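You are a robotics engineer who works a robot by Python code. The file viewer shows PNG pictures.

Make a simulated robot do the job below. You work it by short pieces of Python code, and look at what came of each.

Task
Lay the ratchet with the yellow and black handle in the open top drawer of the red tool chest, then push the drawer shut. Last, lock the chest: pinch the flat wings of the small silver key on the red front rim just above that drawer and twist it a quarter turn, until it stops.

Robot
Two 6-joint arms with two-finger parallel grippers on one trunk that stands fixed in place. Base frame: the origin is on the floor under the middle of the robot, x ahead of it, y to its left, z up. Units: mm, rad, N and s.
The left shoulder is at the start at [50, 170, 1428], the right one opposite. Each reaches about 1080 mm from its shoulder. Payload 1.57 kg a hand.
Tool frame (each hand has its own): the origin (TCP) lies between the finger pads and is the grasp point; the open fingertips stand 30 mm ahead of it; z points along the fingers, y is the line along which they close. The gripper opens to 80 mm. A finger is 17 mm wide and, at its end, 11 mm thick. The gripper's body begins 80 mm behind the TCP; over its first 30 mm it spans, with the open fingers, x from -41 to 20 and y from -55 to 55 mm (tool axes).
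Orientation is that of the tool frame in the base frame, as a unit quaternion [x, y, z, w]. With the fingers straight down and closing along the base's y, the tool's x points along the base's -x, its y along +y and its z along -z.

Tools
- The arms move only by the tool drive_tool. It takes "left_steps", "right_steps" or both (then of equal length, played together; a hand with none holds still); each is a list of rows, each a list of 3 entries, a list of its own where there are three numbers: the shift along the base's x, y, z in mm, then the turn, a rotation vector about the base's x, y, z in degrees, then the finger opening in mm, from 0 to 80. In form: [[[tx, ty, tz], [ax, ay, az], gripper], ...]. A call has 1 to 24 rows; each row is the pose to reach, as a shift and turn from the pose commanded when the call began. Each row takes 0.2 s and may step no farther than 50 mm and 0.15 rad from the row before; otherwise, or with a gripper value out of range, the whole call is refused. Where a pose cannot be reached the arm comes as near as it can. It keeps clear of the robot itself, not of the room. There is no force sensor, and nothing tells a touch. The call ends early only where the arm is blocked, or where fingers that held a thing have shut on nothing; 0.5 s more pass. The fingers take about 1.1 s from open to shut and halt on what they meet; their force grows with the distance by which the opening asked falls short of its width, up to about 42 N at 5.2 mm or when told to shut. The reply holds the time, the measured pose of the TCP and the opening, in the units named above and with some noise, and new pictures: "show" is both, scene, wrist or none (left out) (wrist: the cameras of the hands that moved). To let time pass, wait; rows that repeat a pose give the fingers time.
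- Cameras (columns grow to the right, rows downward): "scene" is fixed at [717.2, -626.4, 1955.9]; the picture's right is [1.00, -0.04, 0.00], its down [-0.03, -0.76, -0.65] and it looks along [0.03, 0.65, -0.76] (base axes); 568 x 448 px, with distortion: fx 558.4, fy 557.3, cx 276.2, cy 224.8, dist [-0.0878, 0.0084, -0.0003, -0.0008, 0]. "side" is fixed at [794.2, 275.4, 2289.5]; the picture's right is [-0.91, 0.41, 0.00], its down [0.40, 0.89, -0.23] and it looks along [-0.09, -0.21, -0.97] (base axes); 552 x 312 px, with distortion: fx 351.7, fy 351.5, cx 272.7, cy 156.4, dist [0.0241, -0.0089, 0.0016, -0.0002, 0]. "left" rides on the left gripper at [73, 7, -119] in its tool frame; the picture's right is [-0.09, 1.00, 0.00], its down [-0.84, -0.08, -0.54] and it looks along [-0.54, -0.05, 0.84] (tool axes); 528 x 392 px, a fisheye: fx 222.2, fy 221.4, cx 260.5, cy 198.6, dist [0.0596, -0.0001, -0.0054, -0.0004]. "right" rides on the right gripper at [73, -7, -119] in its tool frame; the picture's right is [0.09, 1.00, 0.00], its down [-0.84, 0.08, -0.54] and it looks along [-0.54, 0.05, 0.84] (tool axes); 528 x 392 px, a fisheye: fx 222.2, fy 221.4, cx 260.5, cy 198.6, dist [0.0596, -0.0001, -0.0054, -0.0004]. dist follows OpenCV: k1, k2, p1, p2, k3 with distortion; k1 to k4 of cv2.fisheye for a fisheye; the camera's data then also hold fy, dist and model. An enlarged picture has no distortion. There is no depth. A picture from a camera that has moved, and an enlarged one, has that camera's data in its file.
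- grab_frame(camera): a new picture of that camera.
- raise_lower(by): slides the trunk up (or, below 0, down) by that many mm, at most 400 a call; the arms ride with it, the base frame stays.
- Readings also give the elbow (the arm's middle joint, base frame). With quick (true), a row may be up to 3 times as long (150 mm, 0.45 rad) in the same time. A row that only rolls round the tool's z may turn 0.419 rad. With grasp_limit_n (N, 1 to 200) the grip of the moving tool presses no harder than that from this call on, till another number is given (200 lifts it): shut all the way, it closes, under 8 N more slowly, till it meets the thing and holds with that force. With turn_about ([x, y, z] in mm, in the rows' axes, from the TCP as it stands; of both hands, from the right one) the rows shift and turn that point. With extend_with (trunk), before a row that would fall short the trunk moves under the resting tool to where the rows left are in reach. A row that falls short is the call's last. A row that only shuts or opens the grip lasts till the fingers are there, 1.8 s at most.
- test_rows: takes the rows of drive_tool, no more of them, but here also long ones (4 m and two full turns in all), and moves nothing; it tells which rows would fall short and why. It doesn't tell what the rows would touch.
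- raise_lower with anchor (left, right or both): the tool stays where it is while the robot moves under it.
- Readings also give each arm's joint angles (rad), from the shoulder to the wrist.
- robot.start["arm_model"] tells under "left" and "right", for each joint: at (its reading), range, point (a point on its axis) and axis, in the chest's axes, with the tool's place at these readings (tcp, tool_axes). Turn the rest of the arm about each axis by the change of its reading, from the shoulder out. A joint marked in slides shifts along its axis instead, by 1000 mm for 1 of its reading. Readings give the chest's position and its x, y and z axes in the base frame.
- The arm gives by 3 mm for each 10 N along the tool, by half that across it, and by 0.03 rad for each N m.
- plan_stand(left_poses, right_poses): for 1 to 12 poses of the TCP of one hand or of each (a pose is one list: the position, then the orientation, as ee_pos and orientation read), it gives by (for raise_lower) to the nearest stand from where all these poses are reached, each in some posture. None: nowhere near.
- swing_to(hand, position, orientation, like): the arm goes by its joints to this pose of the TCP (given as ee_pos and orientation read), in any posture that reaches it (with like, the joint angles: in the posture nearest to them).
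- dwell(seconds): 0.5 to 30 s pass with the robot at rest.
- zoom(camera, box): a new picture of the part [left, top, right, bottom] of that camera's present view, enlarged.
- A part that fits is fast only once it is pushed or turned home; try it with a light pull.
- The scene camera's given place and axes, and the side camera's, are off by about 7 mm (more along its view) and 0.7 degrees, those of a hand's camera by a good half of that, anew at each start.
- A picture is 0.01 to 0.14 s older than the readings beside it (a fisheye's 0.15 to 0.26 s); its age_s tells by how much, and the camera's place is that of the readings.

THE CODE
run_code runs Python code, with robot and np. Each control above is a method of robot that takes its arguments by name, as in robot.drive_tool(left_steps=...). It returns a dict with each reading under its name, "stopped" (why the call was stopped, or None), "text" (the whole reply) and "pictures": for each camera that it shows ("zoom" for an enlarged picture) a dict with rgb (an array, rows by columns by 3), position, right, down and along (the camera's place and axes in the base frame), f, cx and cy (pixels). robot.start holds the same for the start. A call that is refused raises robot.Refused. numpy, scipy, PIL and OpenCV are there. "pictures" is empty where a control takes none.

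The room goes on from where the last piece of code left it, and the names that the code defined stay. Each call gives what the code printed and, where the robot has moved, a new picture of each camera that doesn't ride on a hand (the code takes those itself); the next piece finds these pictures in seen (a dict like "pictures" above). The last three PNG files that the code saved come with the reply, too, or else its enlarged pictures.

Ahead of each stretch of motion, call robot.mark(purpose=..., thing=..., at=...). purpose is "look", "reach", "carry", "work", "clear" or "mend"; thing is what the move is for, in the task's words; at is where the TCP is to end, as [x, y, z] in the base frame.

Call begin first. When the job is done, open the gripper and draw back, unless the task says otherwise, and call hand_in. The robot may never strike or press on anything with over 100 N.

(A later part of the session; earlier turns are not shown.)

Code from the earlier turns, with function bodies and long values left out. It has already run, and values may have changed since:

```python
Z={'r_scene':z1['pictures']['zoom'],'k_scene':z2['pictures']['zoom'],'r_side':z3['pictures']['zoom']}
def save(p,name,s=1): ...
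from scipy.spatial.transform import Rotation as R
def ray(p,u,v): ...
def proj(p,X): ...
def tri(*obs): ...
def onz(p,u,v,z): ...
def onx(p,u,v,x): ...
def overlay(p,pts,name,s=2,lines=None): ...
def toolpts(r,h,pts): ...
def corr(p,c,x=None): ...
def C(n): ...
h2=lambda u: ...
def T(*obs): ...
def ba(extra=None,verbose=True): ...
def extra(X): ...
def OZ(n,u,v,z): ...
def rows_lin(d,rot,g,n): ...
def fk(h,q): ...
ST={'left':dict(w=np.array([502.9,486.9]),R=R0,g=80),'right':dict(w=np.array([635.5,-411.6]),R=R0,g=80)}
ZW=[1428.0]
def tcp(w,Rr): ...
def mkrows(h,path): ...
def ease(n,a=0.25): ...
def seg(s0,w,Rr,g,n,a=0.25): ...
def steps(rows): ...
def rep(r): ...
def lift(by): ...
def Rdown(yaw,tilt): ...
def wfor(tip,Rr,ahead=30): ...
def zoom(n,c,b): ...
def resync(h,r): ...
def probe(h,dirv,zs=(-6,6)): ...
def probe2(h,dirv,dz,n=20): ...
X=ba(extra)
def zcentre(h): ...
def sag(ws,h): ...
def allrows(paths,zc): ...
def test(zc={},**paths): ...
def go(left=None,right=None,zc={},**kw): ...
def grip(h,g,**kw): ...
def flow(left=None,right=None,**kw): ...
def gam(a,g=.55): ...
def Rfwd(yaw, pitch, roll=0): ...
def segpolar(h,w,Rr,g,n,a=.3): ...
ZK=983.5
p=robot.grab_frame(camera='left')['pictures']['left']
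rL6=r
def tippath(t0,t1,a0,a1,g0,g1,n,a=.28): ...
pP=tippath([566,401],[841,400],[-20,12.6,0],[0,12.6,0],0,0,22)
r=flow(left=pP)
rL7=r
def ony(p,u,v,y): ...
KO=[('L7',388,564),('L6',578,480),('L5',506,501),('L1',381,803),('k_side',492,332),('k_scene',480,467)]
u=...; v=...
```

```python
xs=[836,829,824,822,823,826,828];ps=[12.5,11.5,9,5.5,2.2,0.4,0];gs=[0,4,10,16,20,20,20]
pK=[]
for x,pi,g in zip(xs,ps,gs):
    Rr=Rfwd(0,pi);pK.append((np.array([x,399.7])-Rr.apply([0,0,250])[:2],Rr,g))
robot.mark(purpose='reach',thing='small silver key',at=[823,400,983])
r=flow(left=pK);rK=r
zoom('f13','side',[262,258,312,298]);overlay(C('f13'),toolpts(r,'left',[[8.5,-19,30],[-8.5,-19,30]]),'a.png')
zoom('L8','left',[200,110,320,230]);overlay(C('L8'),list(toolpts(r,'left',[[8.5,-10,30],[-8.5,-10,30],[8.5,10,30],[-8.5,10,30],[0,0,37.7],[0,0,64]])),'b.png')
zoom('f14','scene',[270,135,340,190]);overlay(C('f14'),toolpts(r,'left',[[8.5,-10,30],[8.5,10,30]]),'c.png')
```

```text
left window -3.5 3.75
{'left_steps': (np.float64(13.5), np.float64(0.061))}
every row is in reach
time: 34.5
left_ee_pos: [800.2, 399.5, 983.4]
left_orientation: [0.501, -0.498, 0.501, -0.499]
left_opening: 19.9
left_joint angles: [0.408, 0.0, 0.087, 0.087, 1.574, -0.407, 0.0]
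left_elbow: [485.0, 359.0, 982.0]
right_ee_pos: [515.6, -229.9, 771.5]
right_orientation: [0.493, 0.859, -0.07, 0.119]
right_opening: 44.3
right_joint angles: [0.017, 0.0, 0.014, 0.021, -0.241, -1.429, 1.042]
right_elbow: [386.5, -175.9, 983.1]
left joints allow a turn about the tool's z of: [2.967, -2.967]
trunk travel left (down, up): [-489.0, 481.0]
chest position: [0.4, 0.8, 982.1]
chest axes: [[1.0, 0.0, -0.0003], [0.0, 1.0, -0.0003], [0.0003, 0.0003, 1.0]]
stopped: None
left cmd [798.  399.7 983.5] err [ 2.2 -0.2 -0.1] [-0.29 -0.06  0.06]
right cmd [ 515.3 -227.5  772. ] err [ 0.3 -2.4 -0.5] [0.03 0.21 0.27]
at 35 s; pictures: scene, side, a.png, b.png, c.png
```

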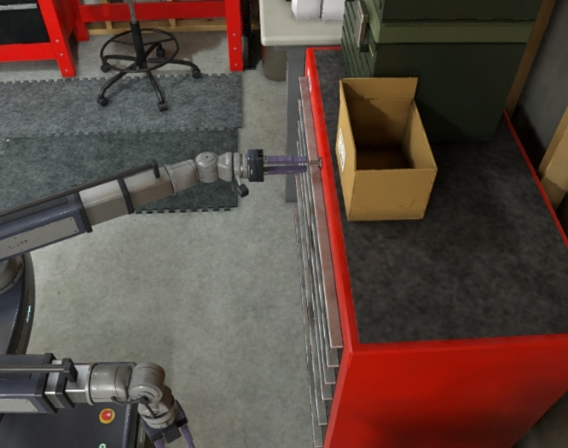

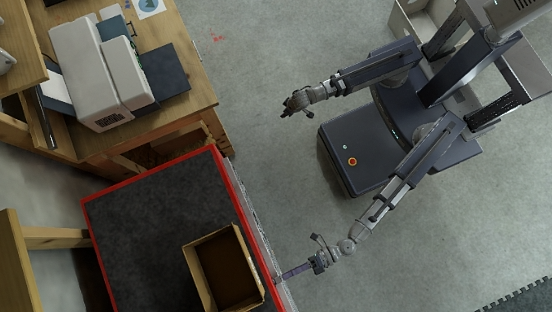

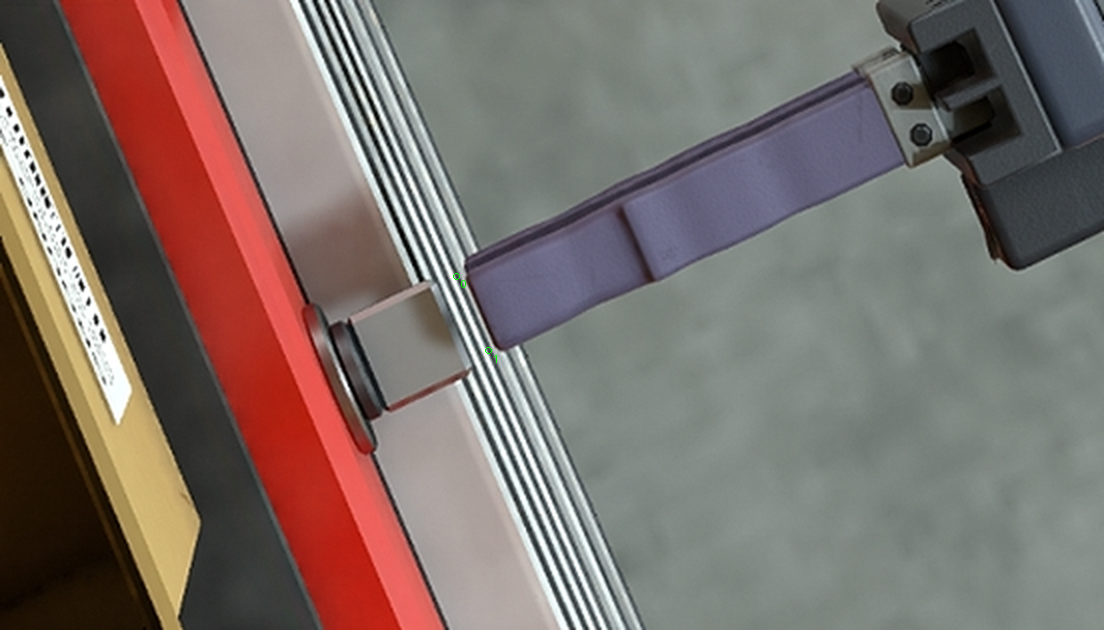

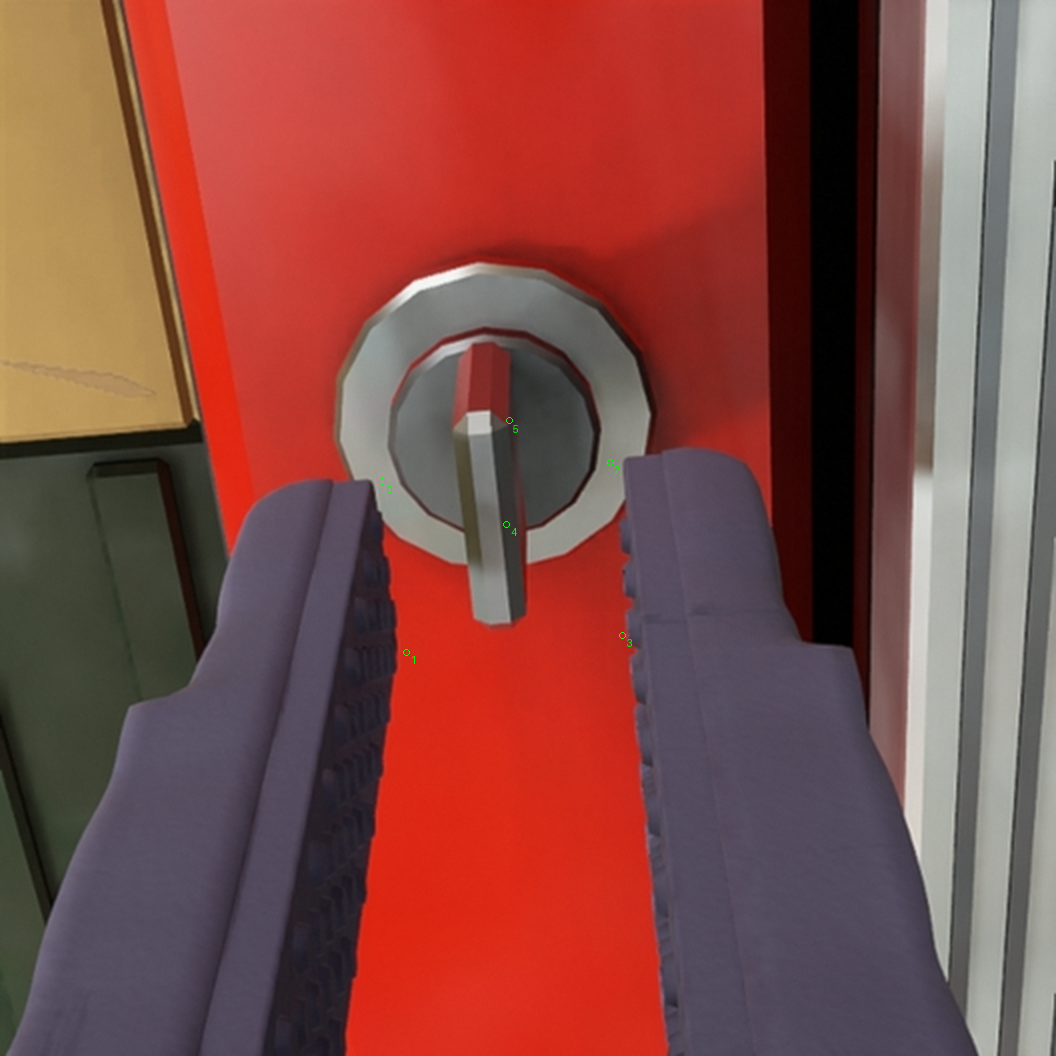

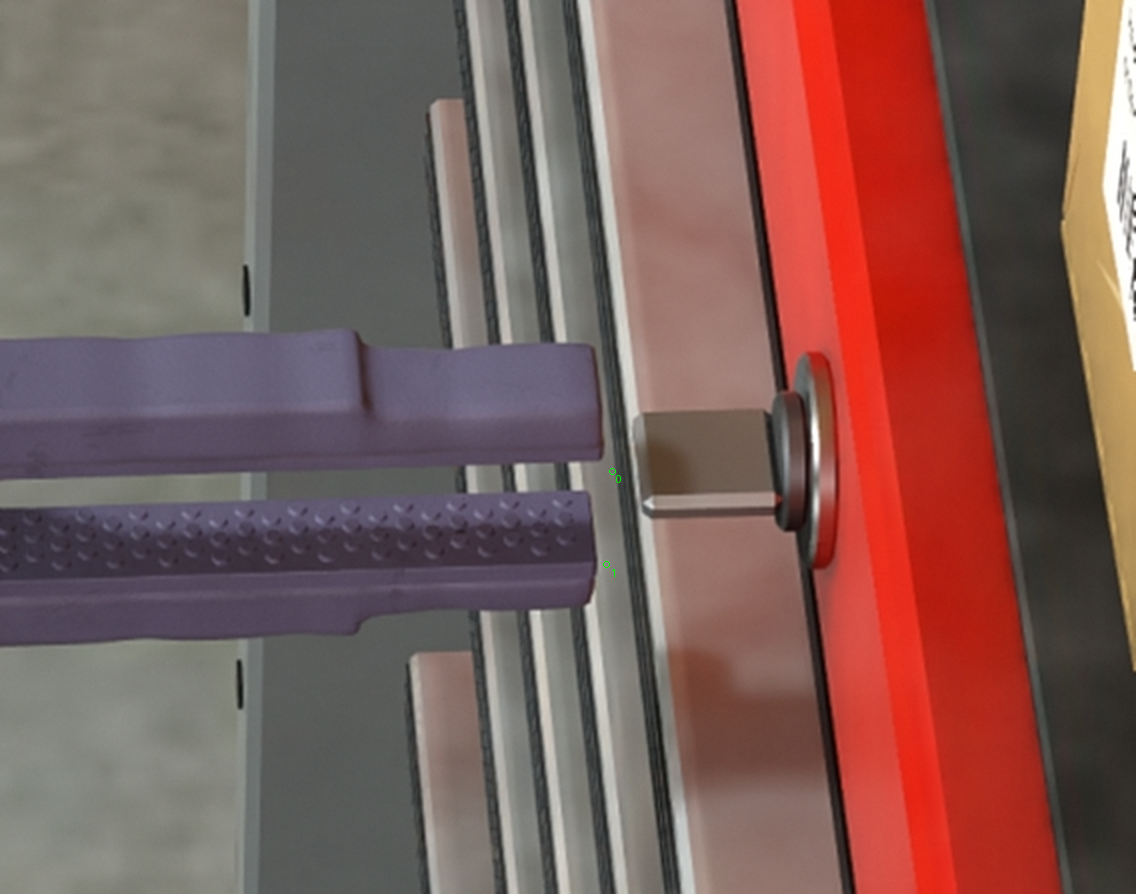

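```python
print('finger top corners (side)',OZ('f13',467,271,1003),OZ('f13',500,350,1003),'far back',OZ('f13',872,86,1010),OZ('f13',903,165,1010))
print('key corners (side)',OZ('f13',430,280,983.5),OZ('f13',472,373,983.5),OZ('f13',349,317,983.5),OZ('f13',389,411,983.5))
print('scene finger inner edges',ony(C('f14'),h2(601),h2(459),391.5),ony(C('f14'),h2(594),h2(562),391.5),ony(C('f14'),h2(588),h2(491),408.5))
print('scene key near edge',ony(C('f14'),h2(644),h2(505),391.5),ony(C('f14'),h2(778),h2(502),391.5))
Rt=R.from_quat(rK['left_orientation']).inv();pt=np.array(rK['left_ee_pos'])
def intool(n,u,v,z,r=rK):
    o,d=ray(C(n),h2(u),h2(v));Rt=R.from_quat(r['left_orientation']).inv();o=Rt.apply(o-np.array(r['left_ee_pos']));d=Rt.apply(d);return o+d*(z-o[2])/d[2]
print('tips',intool('L8',371,482,30),intool('L8',626,459,30),'key',intool('L8',479,412,38),intool('L8',499,627,38),'ring',intool('L8',495,418,63))
```

```text
finger top corners (side) [ 827.6  391.  1003. ] [ 827.8  408.9 1003. ] far back [ 730.2  391.2 1010. ] [ 731.1  408.9 1010. ]
key corners (side) [836.5 391.2 983.5] [836.1 412.9 983.5] [856.2 391.  983.5] [856.2 412.7 983.5]
scene finger inner edges [828.396 391.5   995.688] [828.273 391.5   973.6  ] [828.622 408.5   972.777]
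scene key near edge [835.573 391.5   985.637] [856.564 391.5   985.549]
tips [  8.553 -11.011  30.   ] [ 8.696 11.376 30.   ] key [11.078 -1.425 38.   ] [-10.794  -1.787  38.   ] ring [ 0.809 -1.427 63.   ]
at 35 s; pictures: none, as the robot has not moved
```

```python
pK2=tippath([828,399.7],[853,400.8],[0,0,0],[0,-0.32,0],20,16,5,.35)
r=flow(left=pK2)
if r['ok']:
    zoom('L9','left',[200,110,320,230]);save(Z['L9'],'a.png');rK2=r
    r=grip('left',0,grasp_limit_n=22)
    zoom('L10','left',[200,110,320,230]);save(np.concatenate([Z['L9']['rgb'],Z['L10']['rgb']],1),'a.png')
    zoom('f15','side',[262,258,312,298]);save(Z['f15'],'b.png',2)
    zoom('f16','scene',[285,142,335,182]);save(Z['f16'],'c.png',2)
```

```text
left window -4.0 3.5
{'left_steps': (np.float64(7.7), np.float64(0.002))}
every row is in reach
time: 35.8
left_ee_pos: [823.2, 400.9, 984.2]
left_orientation: [-0.499, 0.497, -0.502, 0.502]
left_opening: 17.0
left_joint angles: [0.394, 0.0, 0.099, 0.099, 1.588, -0.393, -0.016]
left_elbow: [510.9, 361.3, 985.5]
right_ee_pos: [515.6, -229.9, 771.5]
right_orientation: [0.493, 0.859, -0.07, 0.119]
right_opening: 44.3
right_joint angles: [0.017, 0.0, 0.014, 0.021, -0.241, -1.429, 1.042]
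right_elbow: [386.5, -175.9, 983.1]
left joints allow a turn about the tool's z of: [2.967, -2.967]
trunk travel left (down, up): [-489.0, 481.0]
chest position: [0.4, 0.8, 982.1]
chest axes: [[1.0, 0.0, -0.0003], [0.0, 1.0, -0.0003], [0.0003, 0.0003, 1.0]]
stopped: None
left cmd [823.  400.8 984.7] err [ 0.2  0.1 -0.5] [-0.11 -0.14  0.11]
right cmd [ 515.3 -227.5  772. ] err [ 0.3 -2.4 -0.5] [0.03 0.21 0.27]
time: 37.4
left_ee_pos: [822.9, 400.4, 983.9]
left_orientation: [-0.5, 0.498, -0.5, 0.501]
left_opening: 4.7
left_joint angles: [0.394, 0.0, 0.099, 0.099, 1.578, -0.393, -0.005]
left_elbow: [509.8, 359.4, 985.2]
right_ee_pos: [515.3, -230.1, 771.7]
right_orientation: [0.493, 0.859, -0.07, 0.119]
right_opening: 44.3
right_joint angles: [0.017, 0.0, 0.014, 0.021, -0.241, -1.429, 1.042]
right_elbow: [386.5, -175.9, 983.1]
left joints allow a turn about the tool's z of: [2.967, -2.967]
trunk travel left (down, up): [-489.0, 481.0]
chest position: [-0.0, 0.6, 982.2]
chest axes: [[1.0, 0.0, 0.0001], [0.0, 1.0, -0.0001], [-0.0001, 0.0001, 1.0]]
stopped: None
left cmd [823.  400.8 984.7] err [-0.1 -0.4 -0.8] [-0.06  0.15  0.17]
right cmd [ 515.3 -227.5  772. ] err [-0.  -2.6 -0.3] [0.03 0.21 0.27]
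at 37 s; pictures: scene, side, a.png, b.png, c.png
```

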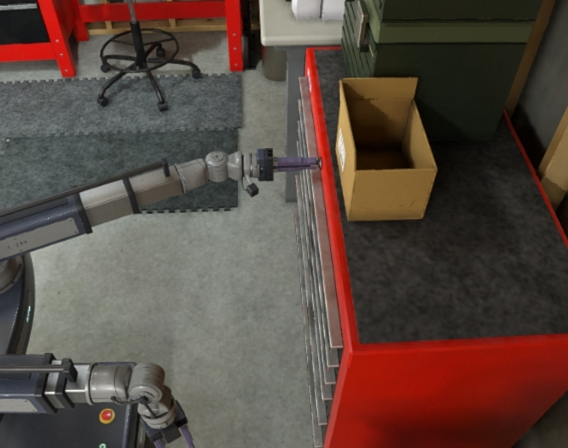

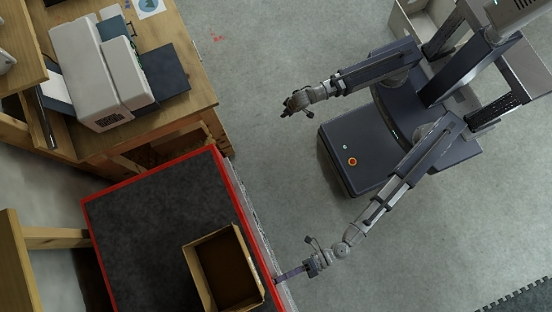

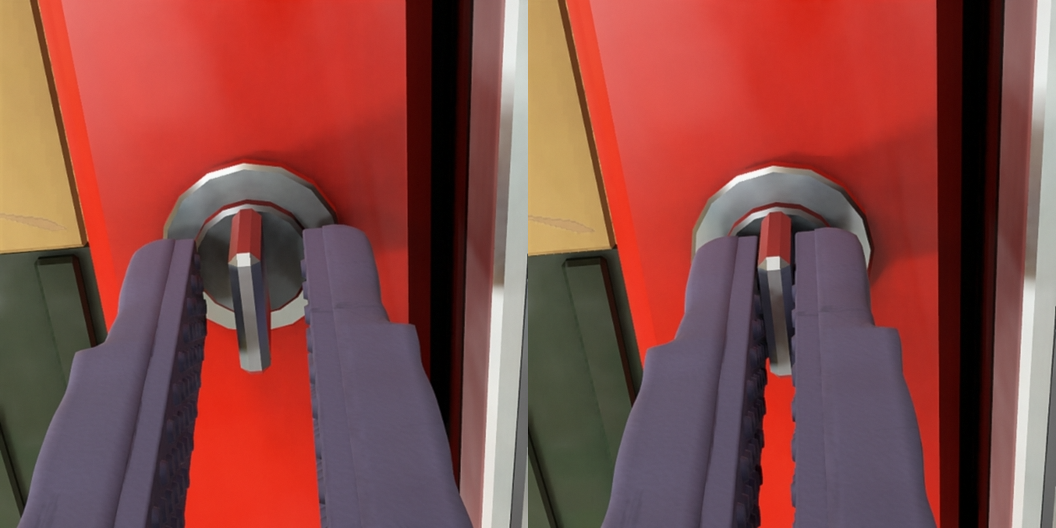

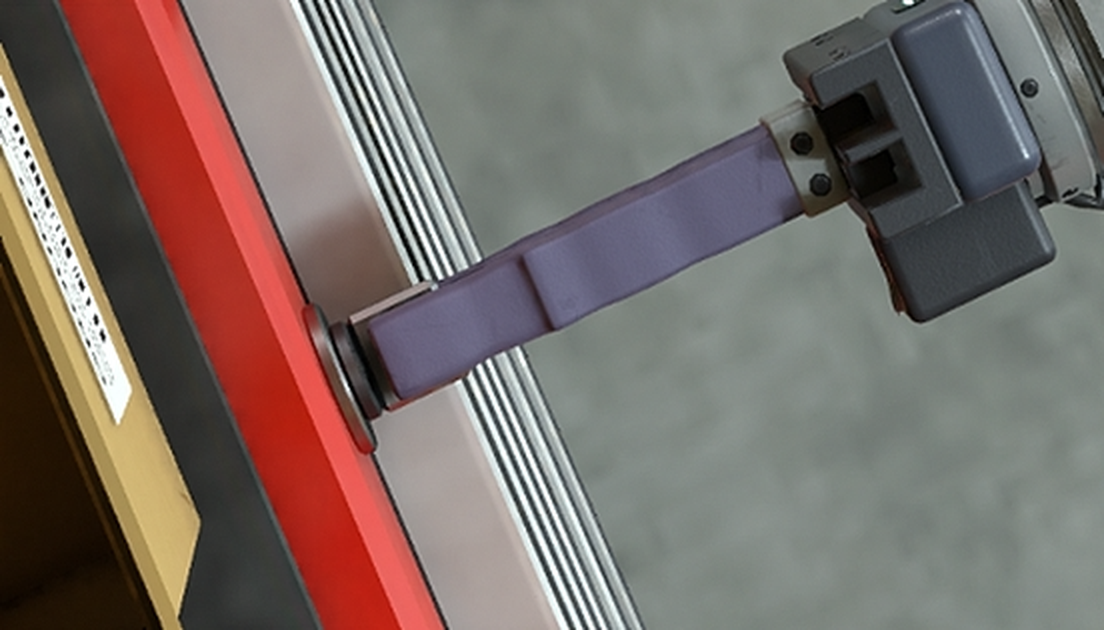

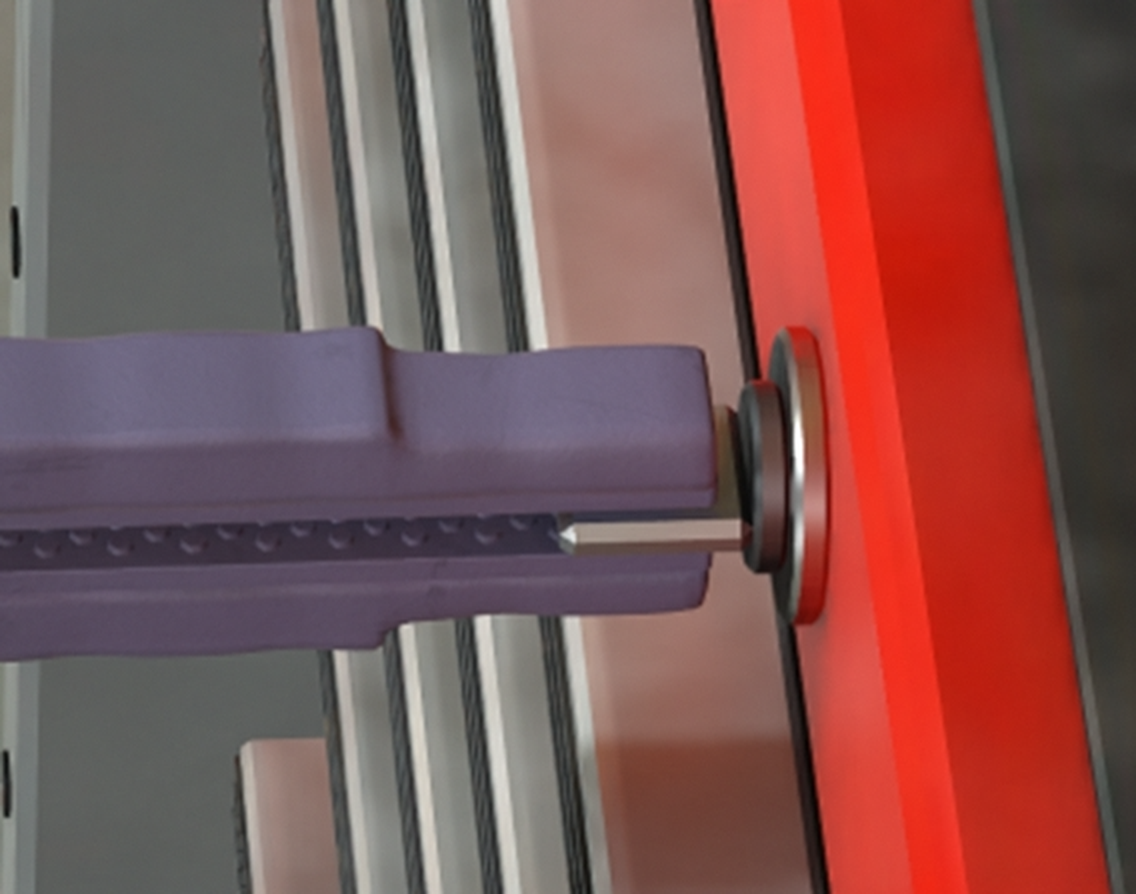

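```python
robot.mark(purpose='work',thing='small silver key: twist a quarter turn',at=[823,400.8,984.5])
wK=ST['left']['w'].copy()
def roll(angs): return [(wK,Rfwd(0,-0.32,a),0) for a in angs]
r=go(left=roll([4,9,14]))
def keypics(tag):
    zoom('Lk'+tag,'left',[200,110,320,230]);save(np.concatenate([Z['L10']['rgb'],Z['Lk'+tag]['rgb']],1),'a.png')
    zoom('sk'+tag,'side',[262,258,312,298]);save(Z['sk'+tag],'b.png')
    zoom('ck'+tag,'scene',[285,142,335,182]);save(Z['ck'+tag],'c.png')
keypics('1')
```

```text
time: 38.7
left_ee_pos: [823.0, 401.2, 983.9]
left_orientation: [-0.439, 0.553, -0.443, 0.553]
left_opening: 9.0
left_joint angles: [0.396, 0.0, 0.099, 0.099, 1.578, -0.4, -0.23]
left_elbow: [511.9, 363.0, 985.6]
right_ee_pos: [515.2, -230.2, 771.7]
right_orientation: [0.493, 0.859, -0.069, 0.119]
right_opening: 44.3
right_joint angles: [0.019, 0.0, 0.014, 0.021, -0.241, -1.429, 1.042]
right_elbow: [386.5, -175.9, 983.1]
left joints allow a turn about the tool's z of: [2.618, -3.142]
trunk travel left (down, up): [-489.0, 481.0]
chest position: [-0.1, 0.6, 982.1]
chest axes: [[1.0, 0.0, 0.0003], [0.0, 1.0, -0.0001], [-0.0003, 0.0001, 1.0]]
stopped: None
left cmd [823.  400.8 984.7] err [-0.   0.4 -0.8] [-1.14  0.12 -0.26]
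right cmd [ 515.3 -227.5  772. ] err [-0.1 -2.7 -0.3] [0.13 0.15 0.29]
at 39 s; pictures: scene, side, a.png, b.png, c.png
```

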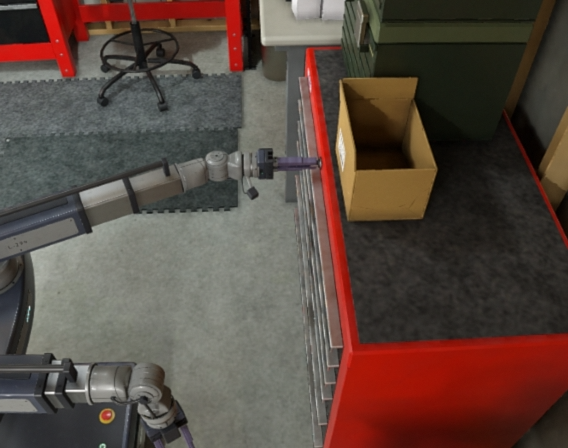

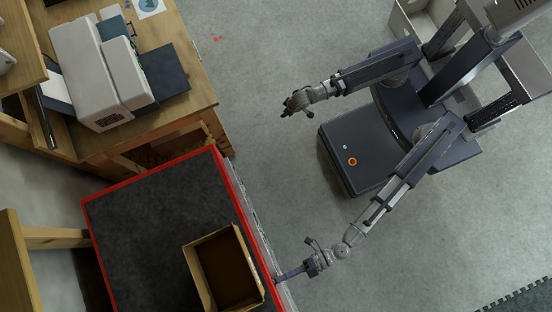

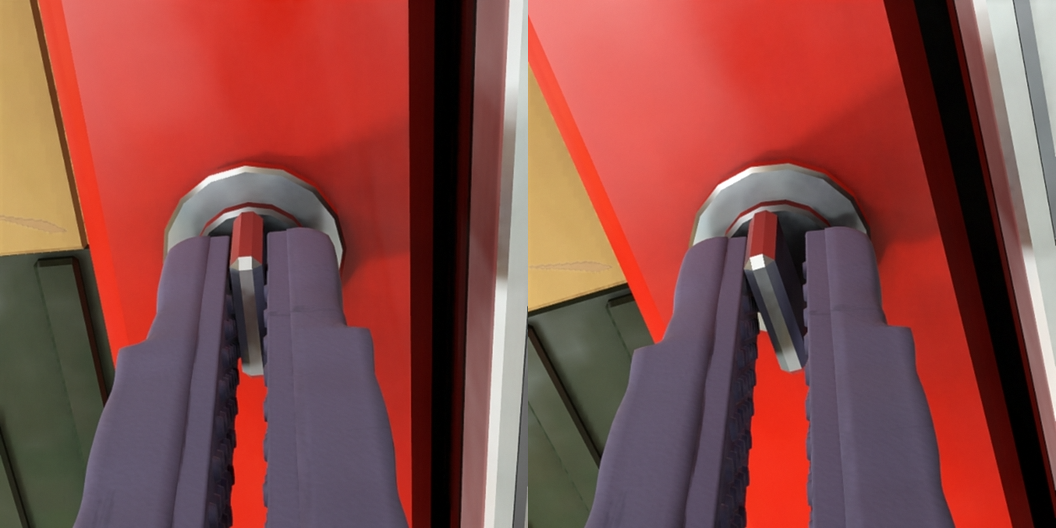

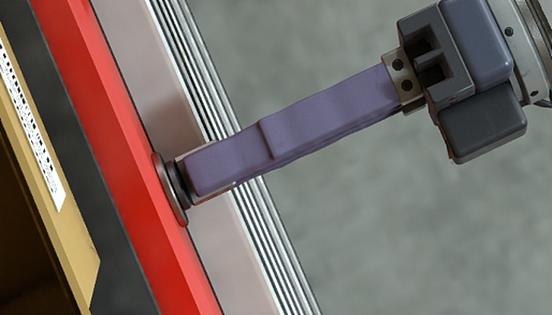

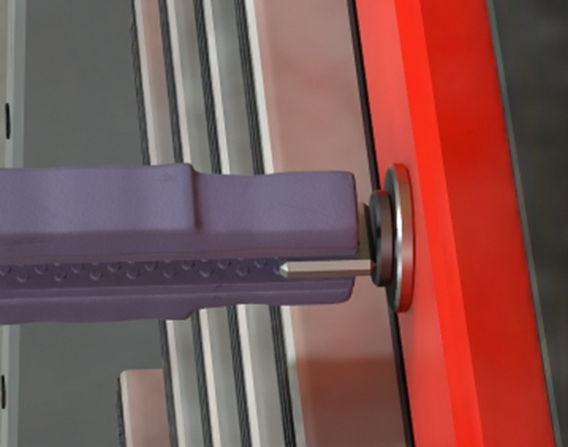

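```python
r=go(left=roll([9,1,-8,-15]))
keypics('2')
```

```text
time: 39.9
left_ee_pos: [822.9, 400.5, 983.9]
left_orientation: [0.56, -0.43, 0.562, -0.431]
left_opening: 4.9
left_joint angles: [0.394, 0.0, 0.099, 0.099, 1.578, -0.393, 0.253]
left_elbow: [509.7, 360.0, 983.6]
right_ee_pos: [515.3, -230.3, 771.7]
right_orientation: [0.493, 0.859, -0.07, 0.119]
right_opening: 44.3
right_joint angles: [0.019, 0.0, 0.014, 0.021, -0.241, -1.429, 1.042]
right_elbow: [386.5, -175.9, 983.1]
left joints allow a turn about the tool's z of: [3.142, -2.618]
trunk travel left (down, up): [-489.0, 481.0]
chest position: [-0.0, 0.5, 982.2]
chest axes: [[1.0, 0.0, 0.0001], [0.0, 1.0, 0.0], [-0.0001, 0.0, 1.0]]
stopped: None
left cmd [823.  400.8 984.7] err [-0.1 -0.3 -0.8] [ 0.    0.14 -0.03]
right cmd [ 515.3 -227.5  772. ] err [-0.  -2.8 -0.3] [0.03 0.21 0.27]
at 40 s; pictures: scene, side, a.png, b.png, c.png
```

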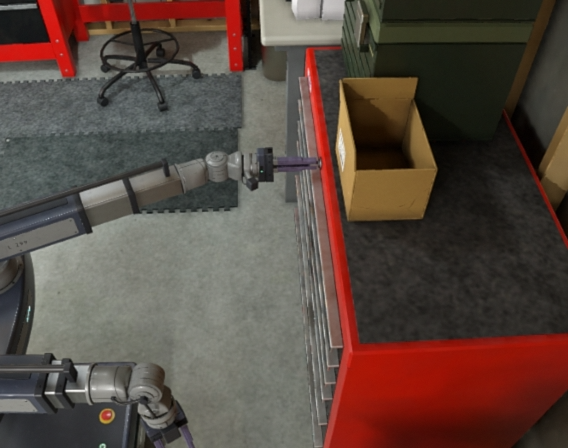

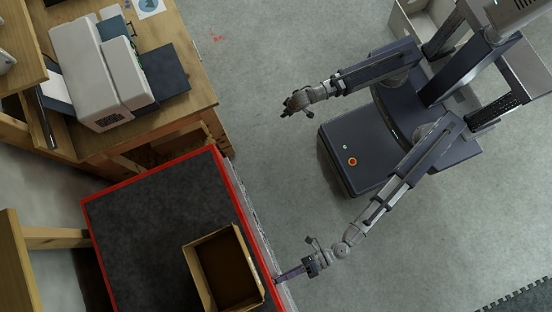

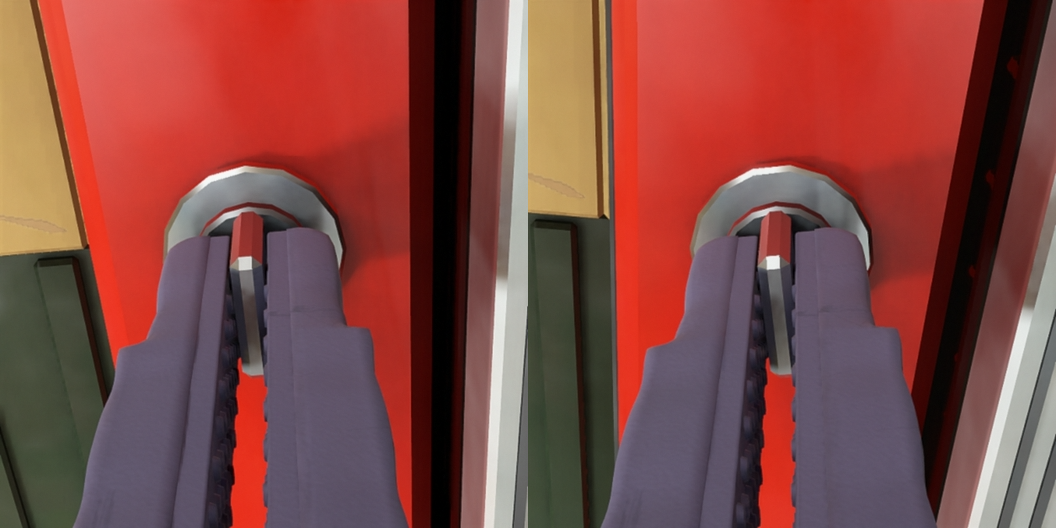

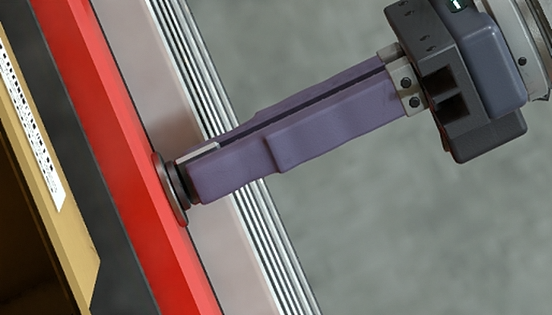

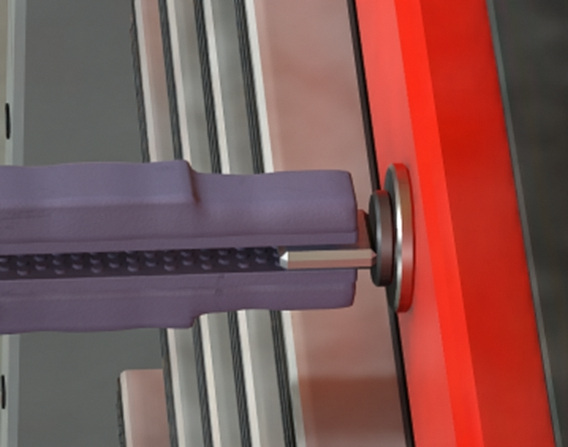

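```python
r=go(left=roll([-21,-31,-43,-55,-67,-78,-86,-91,-95]))
keypics('3')
```

```text
time: 42.4
left_ee_pos: [824.5, 399.7, 984.7]
left_orientation: [0.705, 0.027, 0.708, 0.026]
left_opening: 6.1
left_joint angles: [0.394, 0.0, 0.099, 0.099, 1.581, -0.394, 1.634]
left_elbow: [510.1, 360.2, 983.9]
right_ee_pos: [515.6, -230.2, 771.4]
right_orientation: [0.493, 0.859, -0.07, 0.119]
right_opening: 44.3
right_joint angles: [0.019, 0.0, 0.014, 0.021, -0.241, -1.429, 1.042]
right_elbow: [386.5, -175.9, 983.1]
left joints allow a turn about the tool's z of: [4.538, -1.222]
trunk travel left (down, up): [-489.0, 481.0]
chest position: [0.4, 0.7, 982.1]
chest axes: [[1.0, 0.0, -0.0003], [0.0, 1.0, -0.0002], [0.0003, 0.0002, 1.0]]
stopped: None
left cmd [823.  400.8 984.7] err [ 1.5 -1.1 -0. ] [0.7  0.08 0.09]
right cmd [ 515.3 -227.5  772. ] err [ 0.3 -2.7 -0.6] [0.03 0.21 0.27]
at 42 s; pictures: scene, side, a.png, b.png, c.png
```

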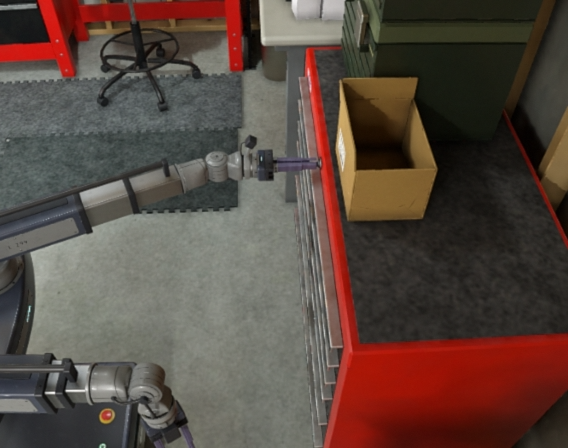

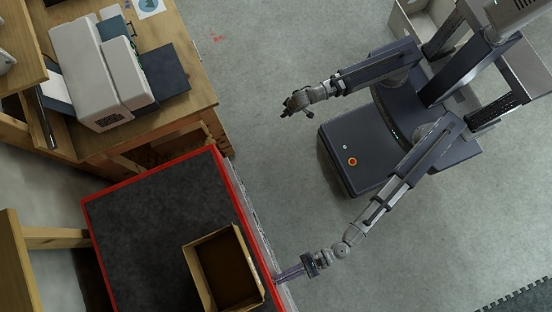

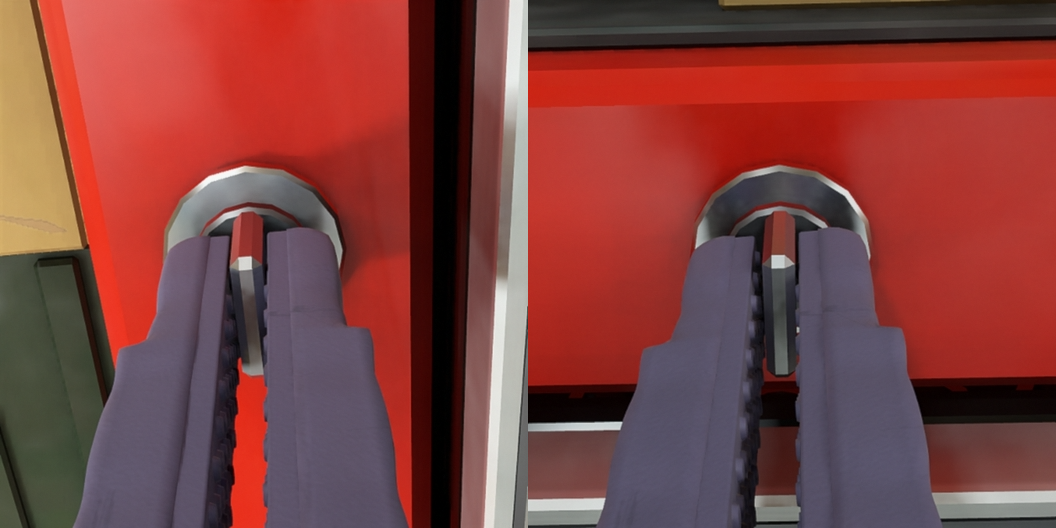

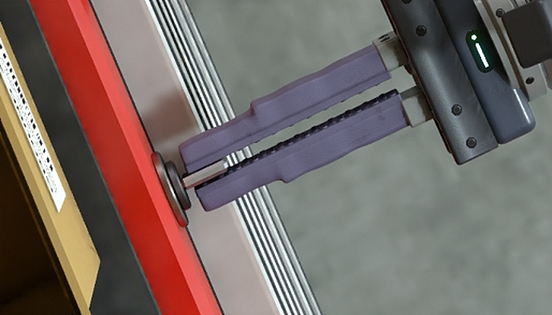

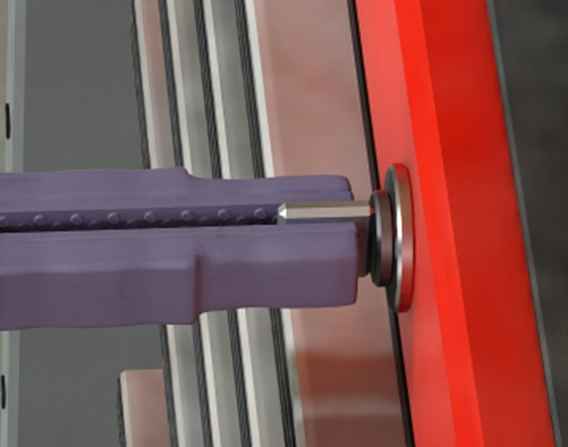

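```python
robot.mark(purpose='clear',thing='small silver key',at=[713,400.8,984.5])
r=grip('left',30)
r=flow(left=seg(ST['left'],wK+[-110,0],ST['left']['R'],60,6,.35))
zoom('Le','left',[200,60,320,180]);save(Z['Le'],'a.png',2)
zoom('se','side',[262,258,312,298]);save(Z['se'],'b.png',2)
zoom('d5','scene',[295,300,375,400]);save(gam(Z['d5']['rgb'],.7),'c.png',2)
```

```text
time: 43.2
left_ee_pos: [823.7, 401.7, 984.5]
left_orientation: [0.704, 0.032, 0.708, 0.033]
left_opening: 30.1
left_joint angles: [0.394, 0.0, 0.099, 0.099, 1.587, -0.394, 1.648]
left_elbow: [510.6, 362.3, 984.0]
right_ee_pos: [515.6, -230.1, 771.5]
right_orientation: [0.493, 0.859, -0.07, 0.119]
right_opening: 44.3
right_joint angles: [0.019, 0.0, 0.014, 0.021, -0.241, -1.429, 1.042]
right_elbow: [386.5, -175.9, 983.1]
left joints allow a turn about the tool's z of: [4.538, -1.222]
trunk travel left (down, up): [-489.0, 481.0]
chest position: [0.4, 0.8, 982.1]
chest axes: [[1.0, 0.0, -0.0003], [0.0, 1.0, -0.0003], [0.0003, 0.0003, 1.0]]
stopped: None
left cmd [823.  400.8 984.7] err [ 0.7  0.9 -0.2] [-0.27 -0.01 -0.07]
right cmd [ 515.3 -227.5  772. ] err [ 0.3 -2.6 -0.5] [0.03 0.21 0.27]
left window -4.0 3.5
{'left_steps': (np.float64(28.1), np.float64(0.0))}
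every row is in reach
time: 44.8
left_ee_pos: [713.7, 401.7, 983.2]
left_orientation: [0.705, 0.032, 0.708, 0.032]
left_opening: 58.1
left_joint angles: [0.48, 0.0, 0.049, 0.049, 1.583, -0.48, 1.651]
left_elbow: [402.6, 355.4, 982.4]
right_ee_pos: [515.4, -230.1, 771.5]
right_orientation: [0.493, 0.859, -0.07, 0.119]
right_opening: 44.3
right_joint angles: [0.019, 0.0, 0.014, 0.021, -0.241, -1.429, 1.042]
right_elbow: [386.5, -175.9, 983.1]
left joints allow a turn about the tool's z of: [4.538, -1.222]
trunk travel left (down, up): [-489.0, 481.0]
chest position: [0.3, 0.8, 982.1]
chest axes: [[1.0, 0.0, -0.0001], [0.0, 1.0, -0.0003], [0.0001, 0.0003, 1.0]]
stopped: None
left cmd [713.  400.8 984.7] err [ 0.7  0.9 -1.5] [-0.19  0.08  0.01]
right cmd [ 515.3 -227.5  772. ] err [ 0.1 -2.6 -0.5] [0.03 0.21 0.27]
at 45 s; pictures: scene, side, a.png, b.png, c.png
```

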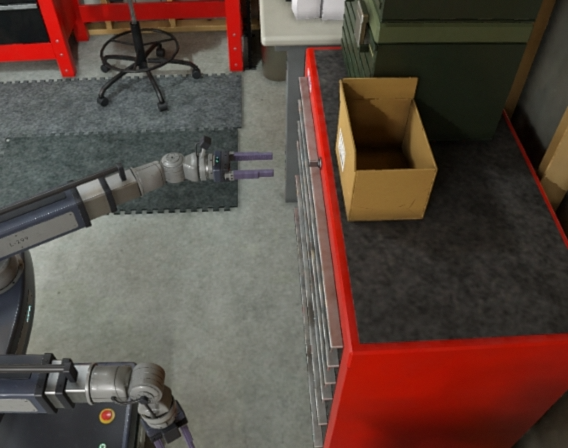

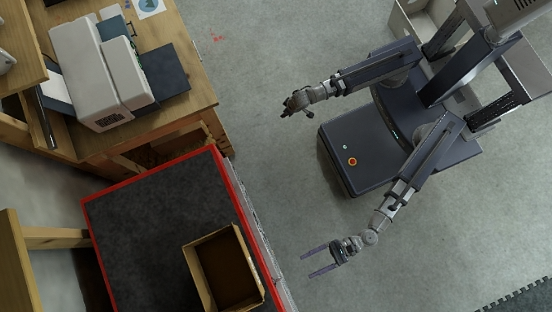

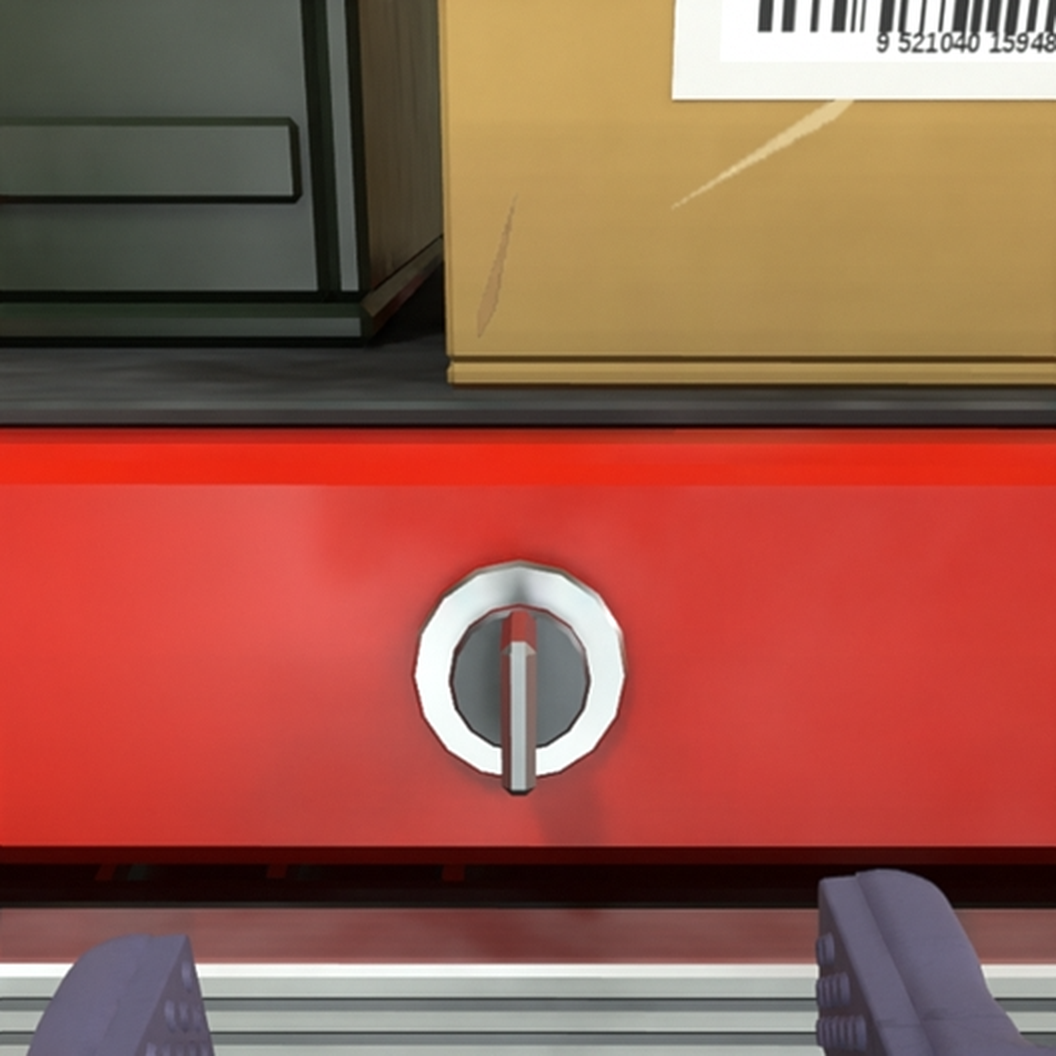

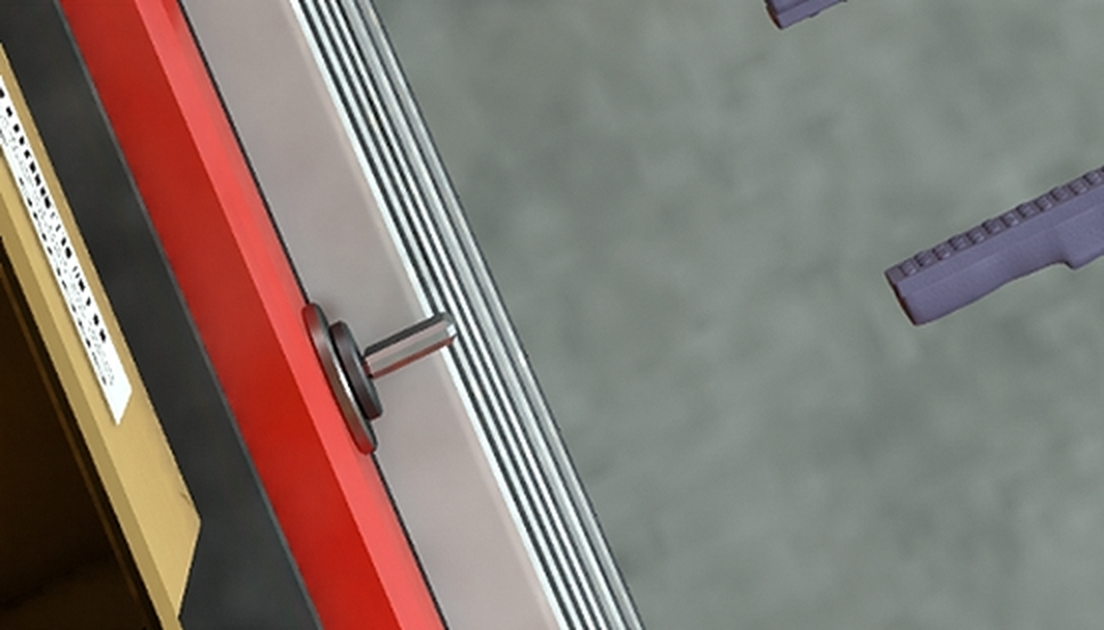

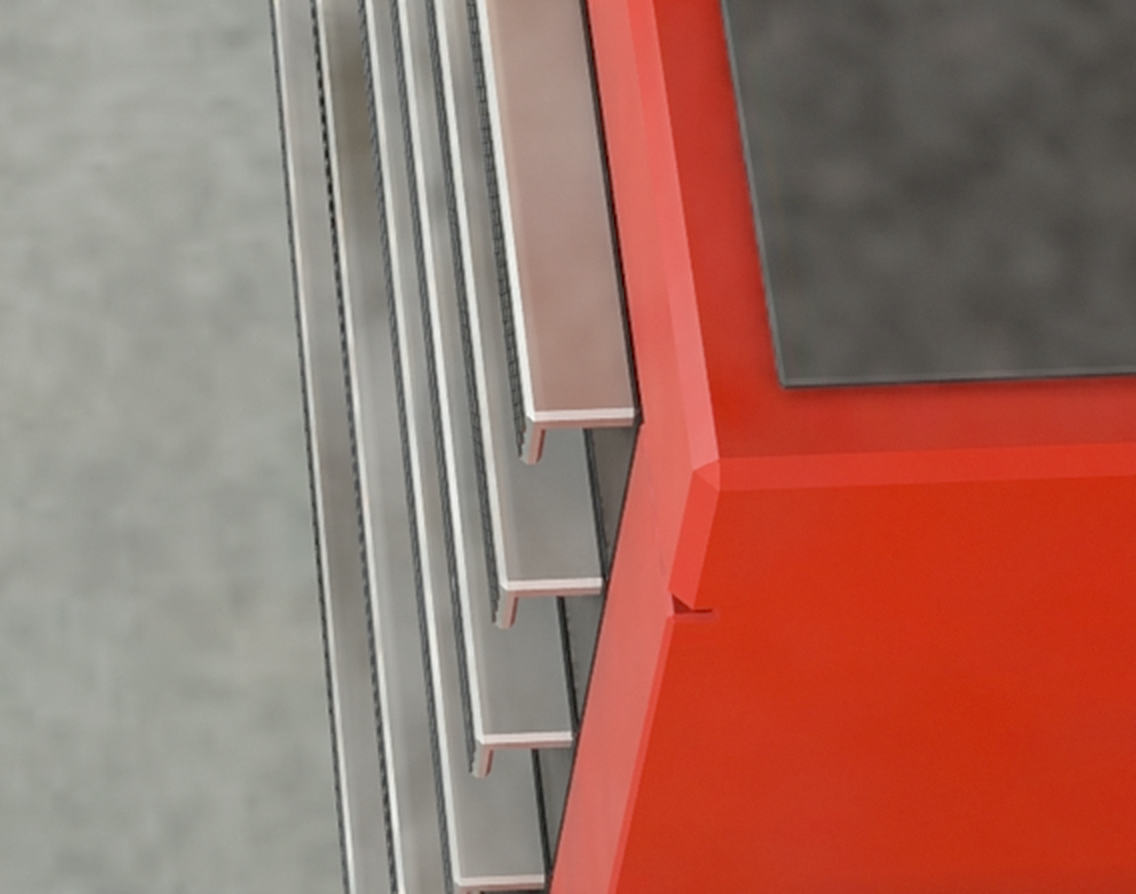

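Request:
hand_in()

```text
Handed in.
```

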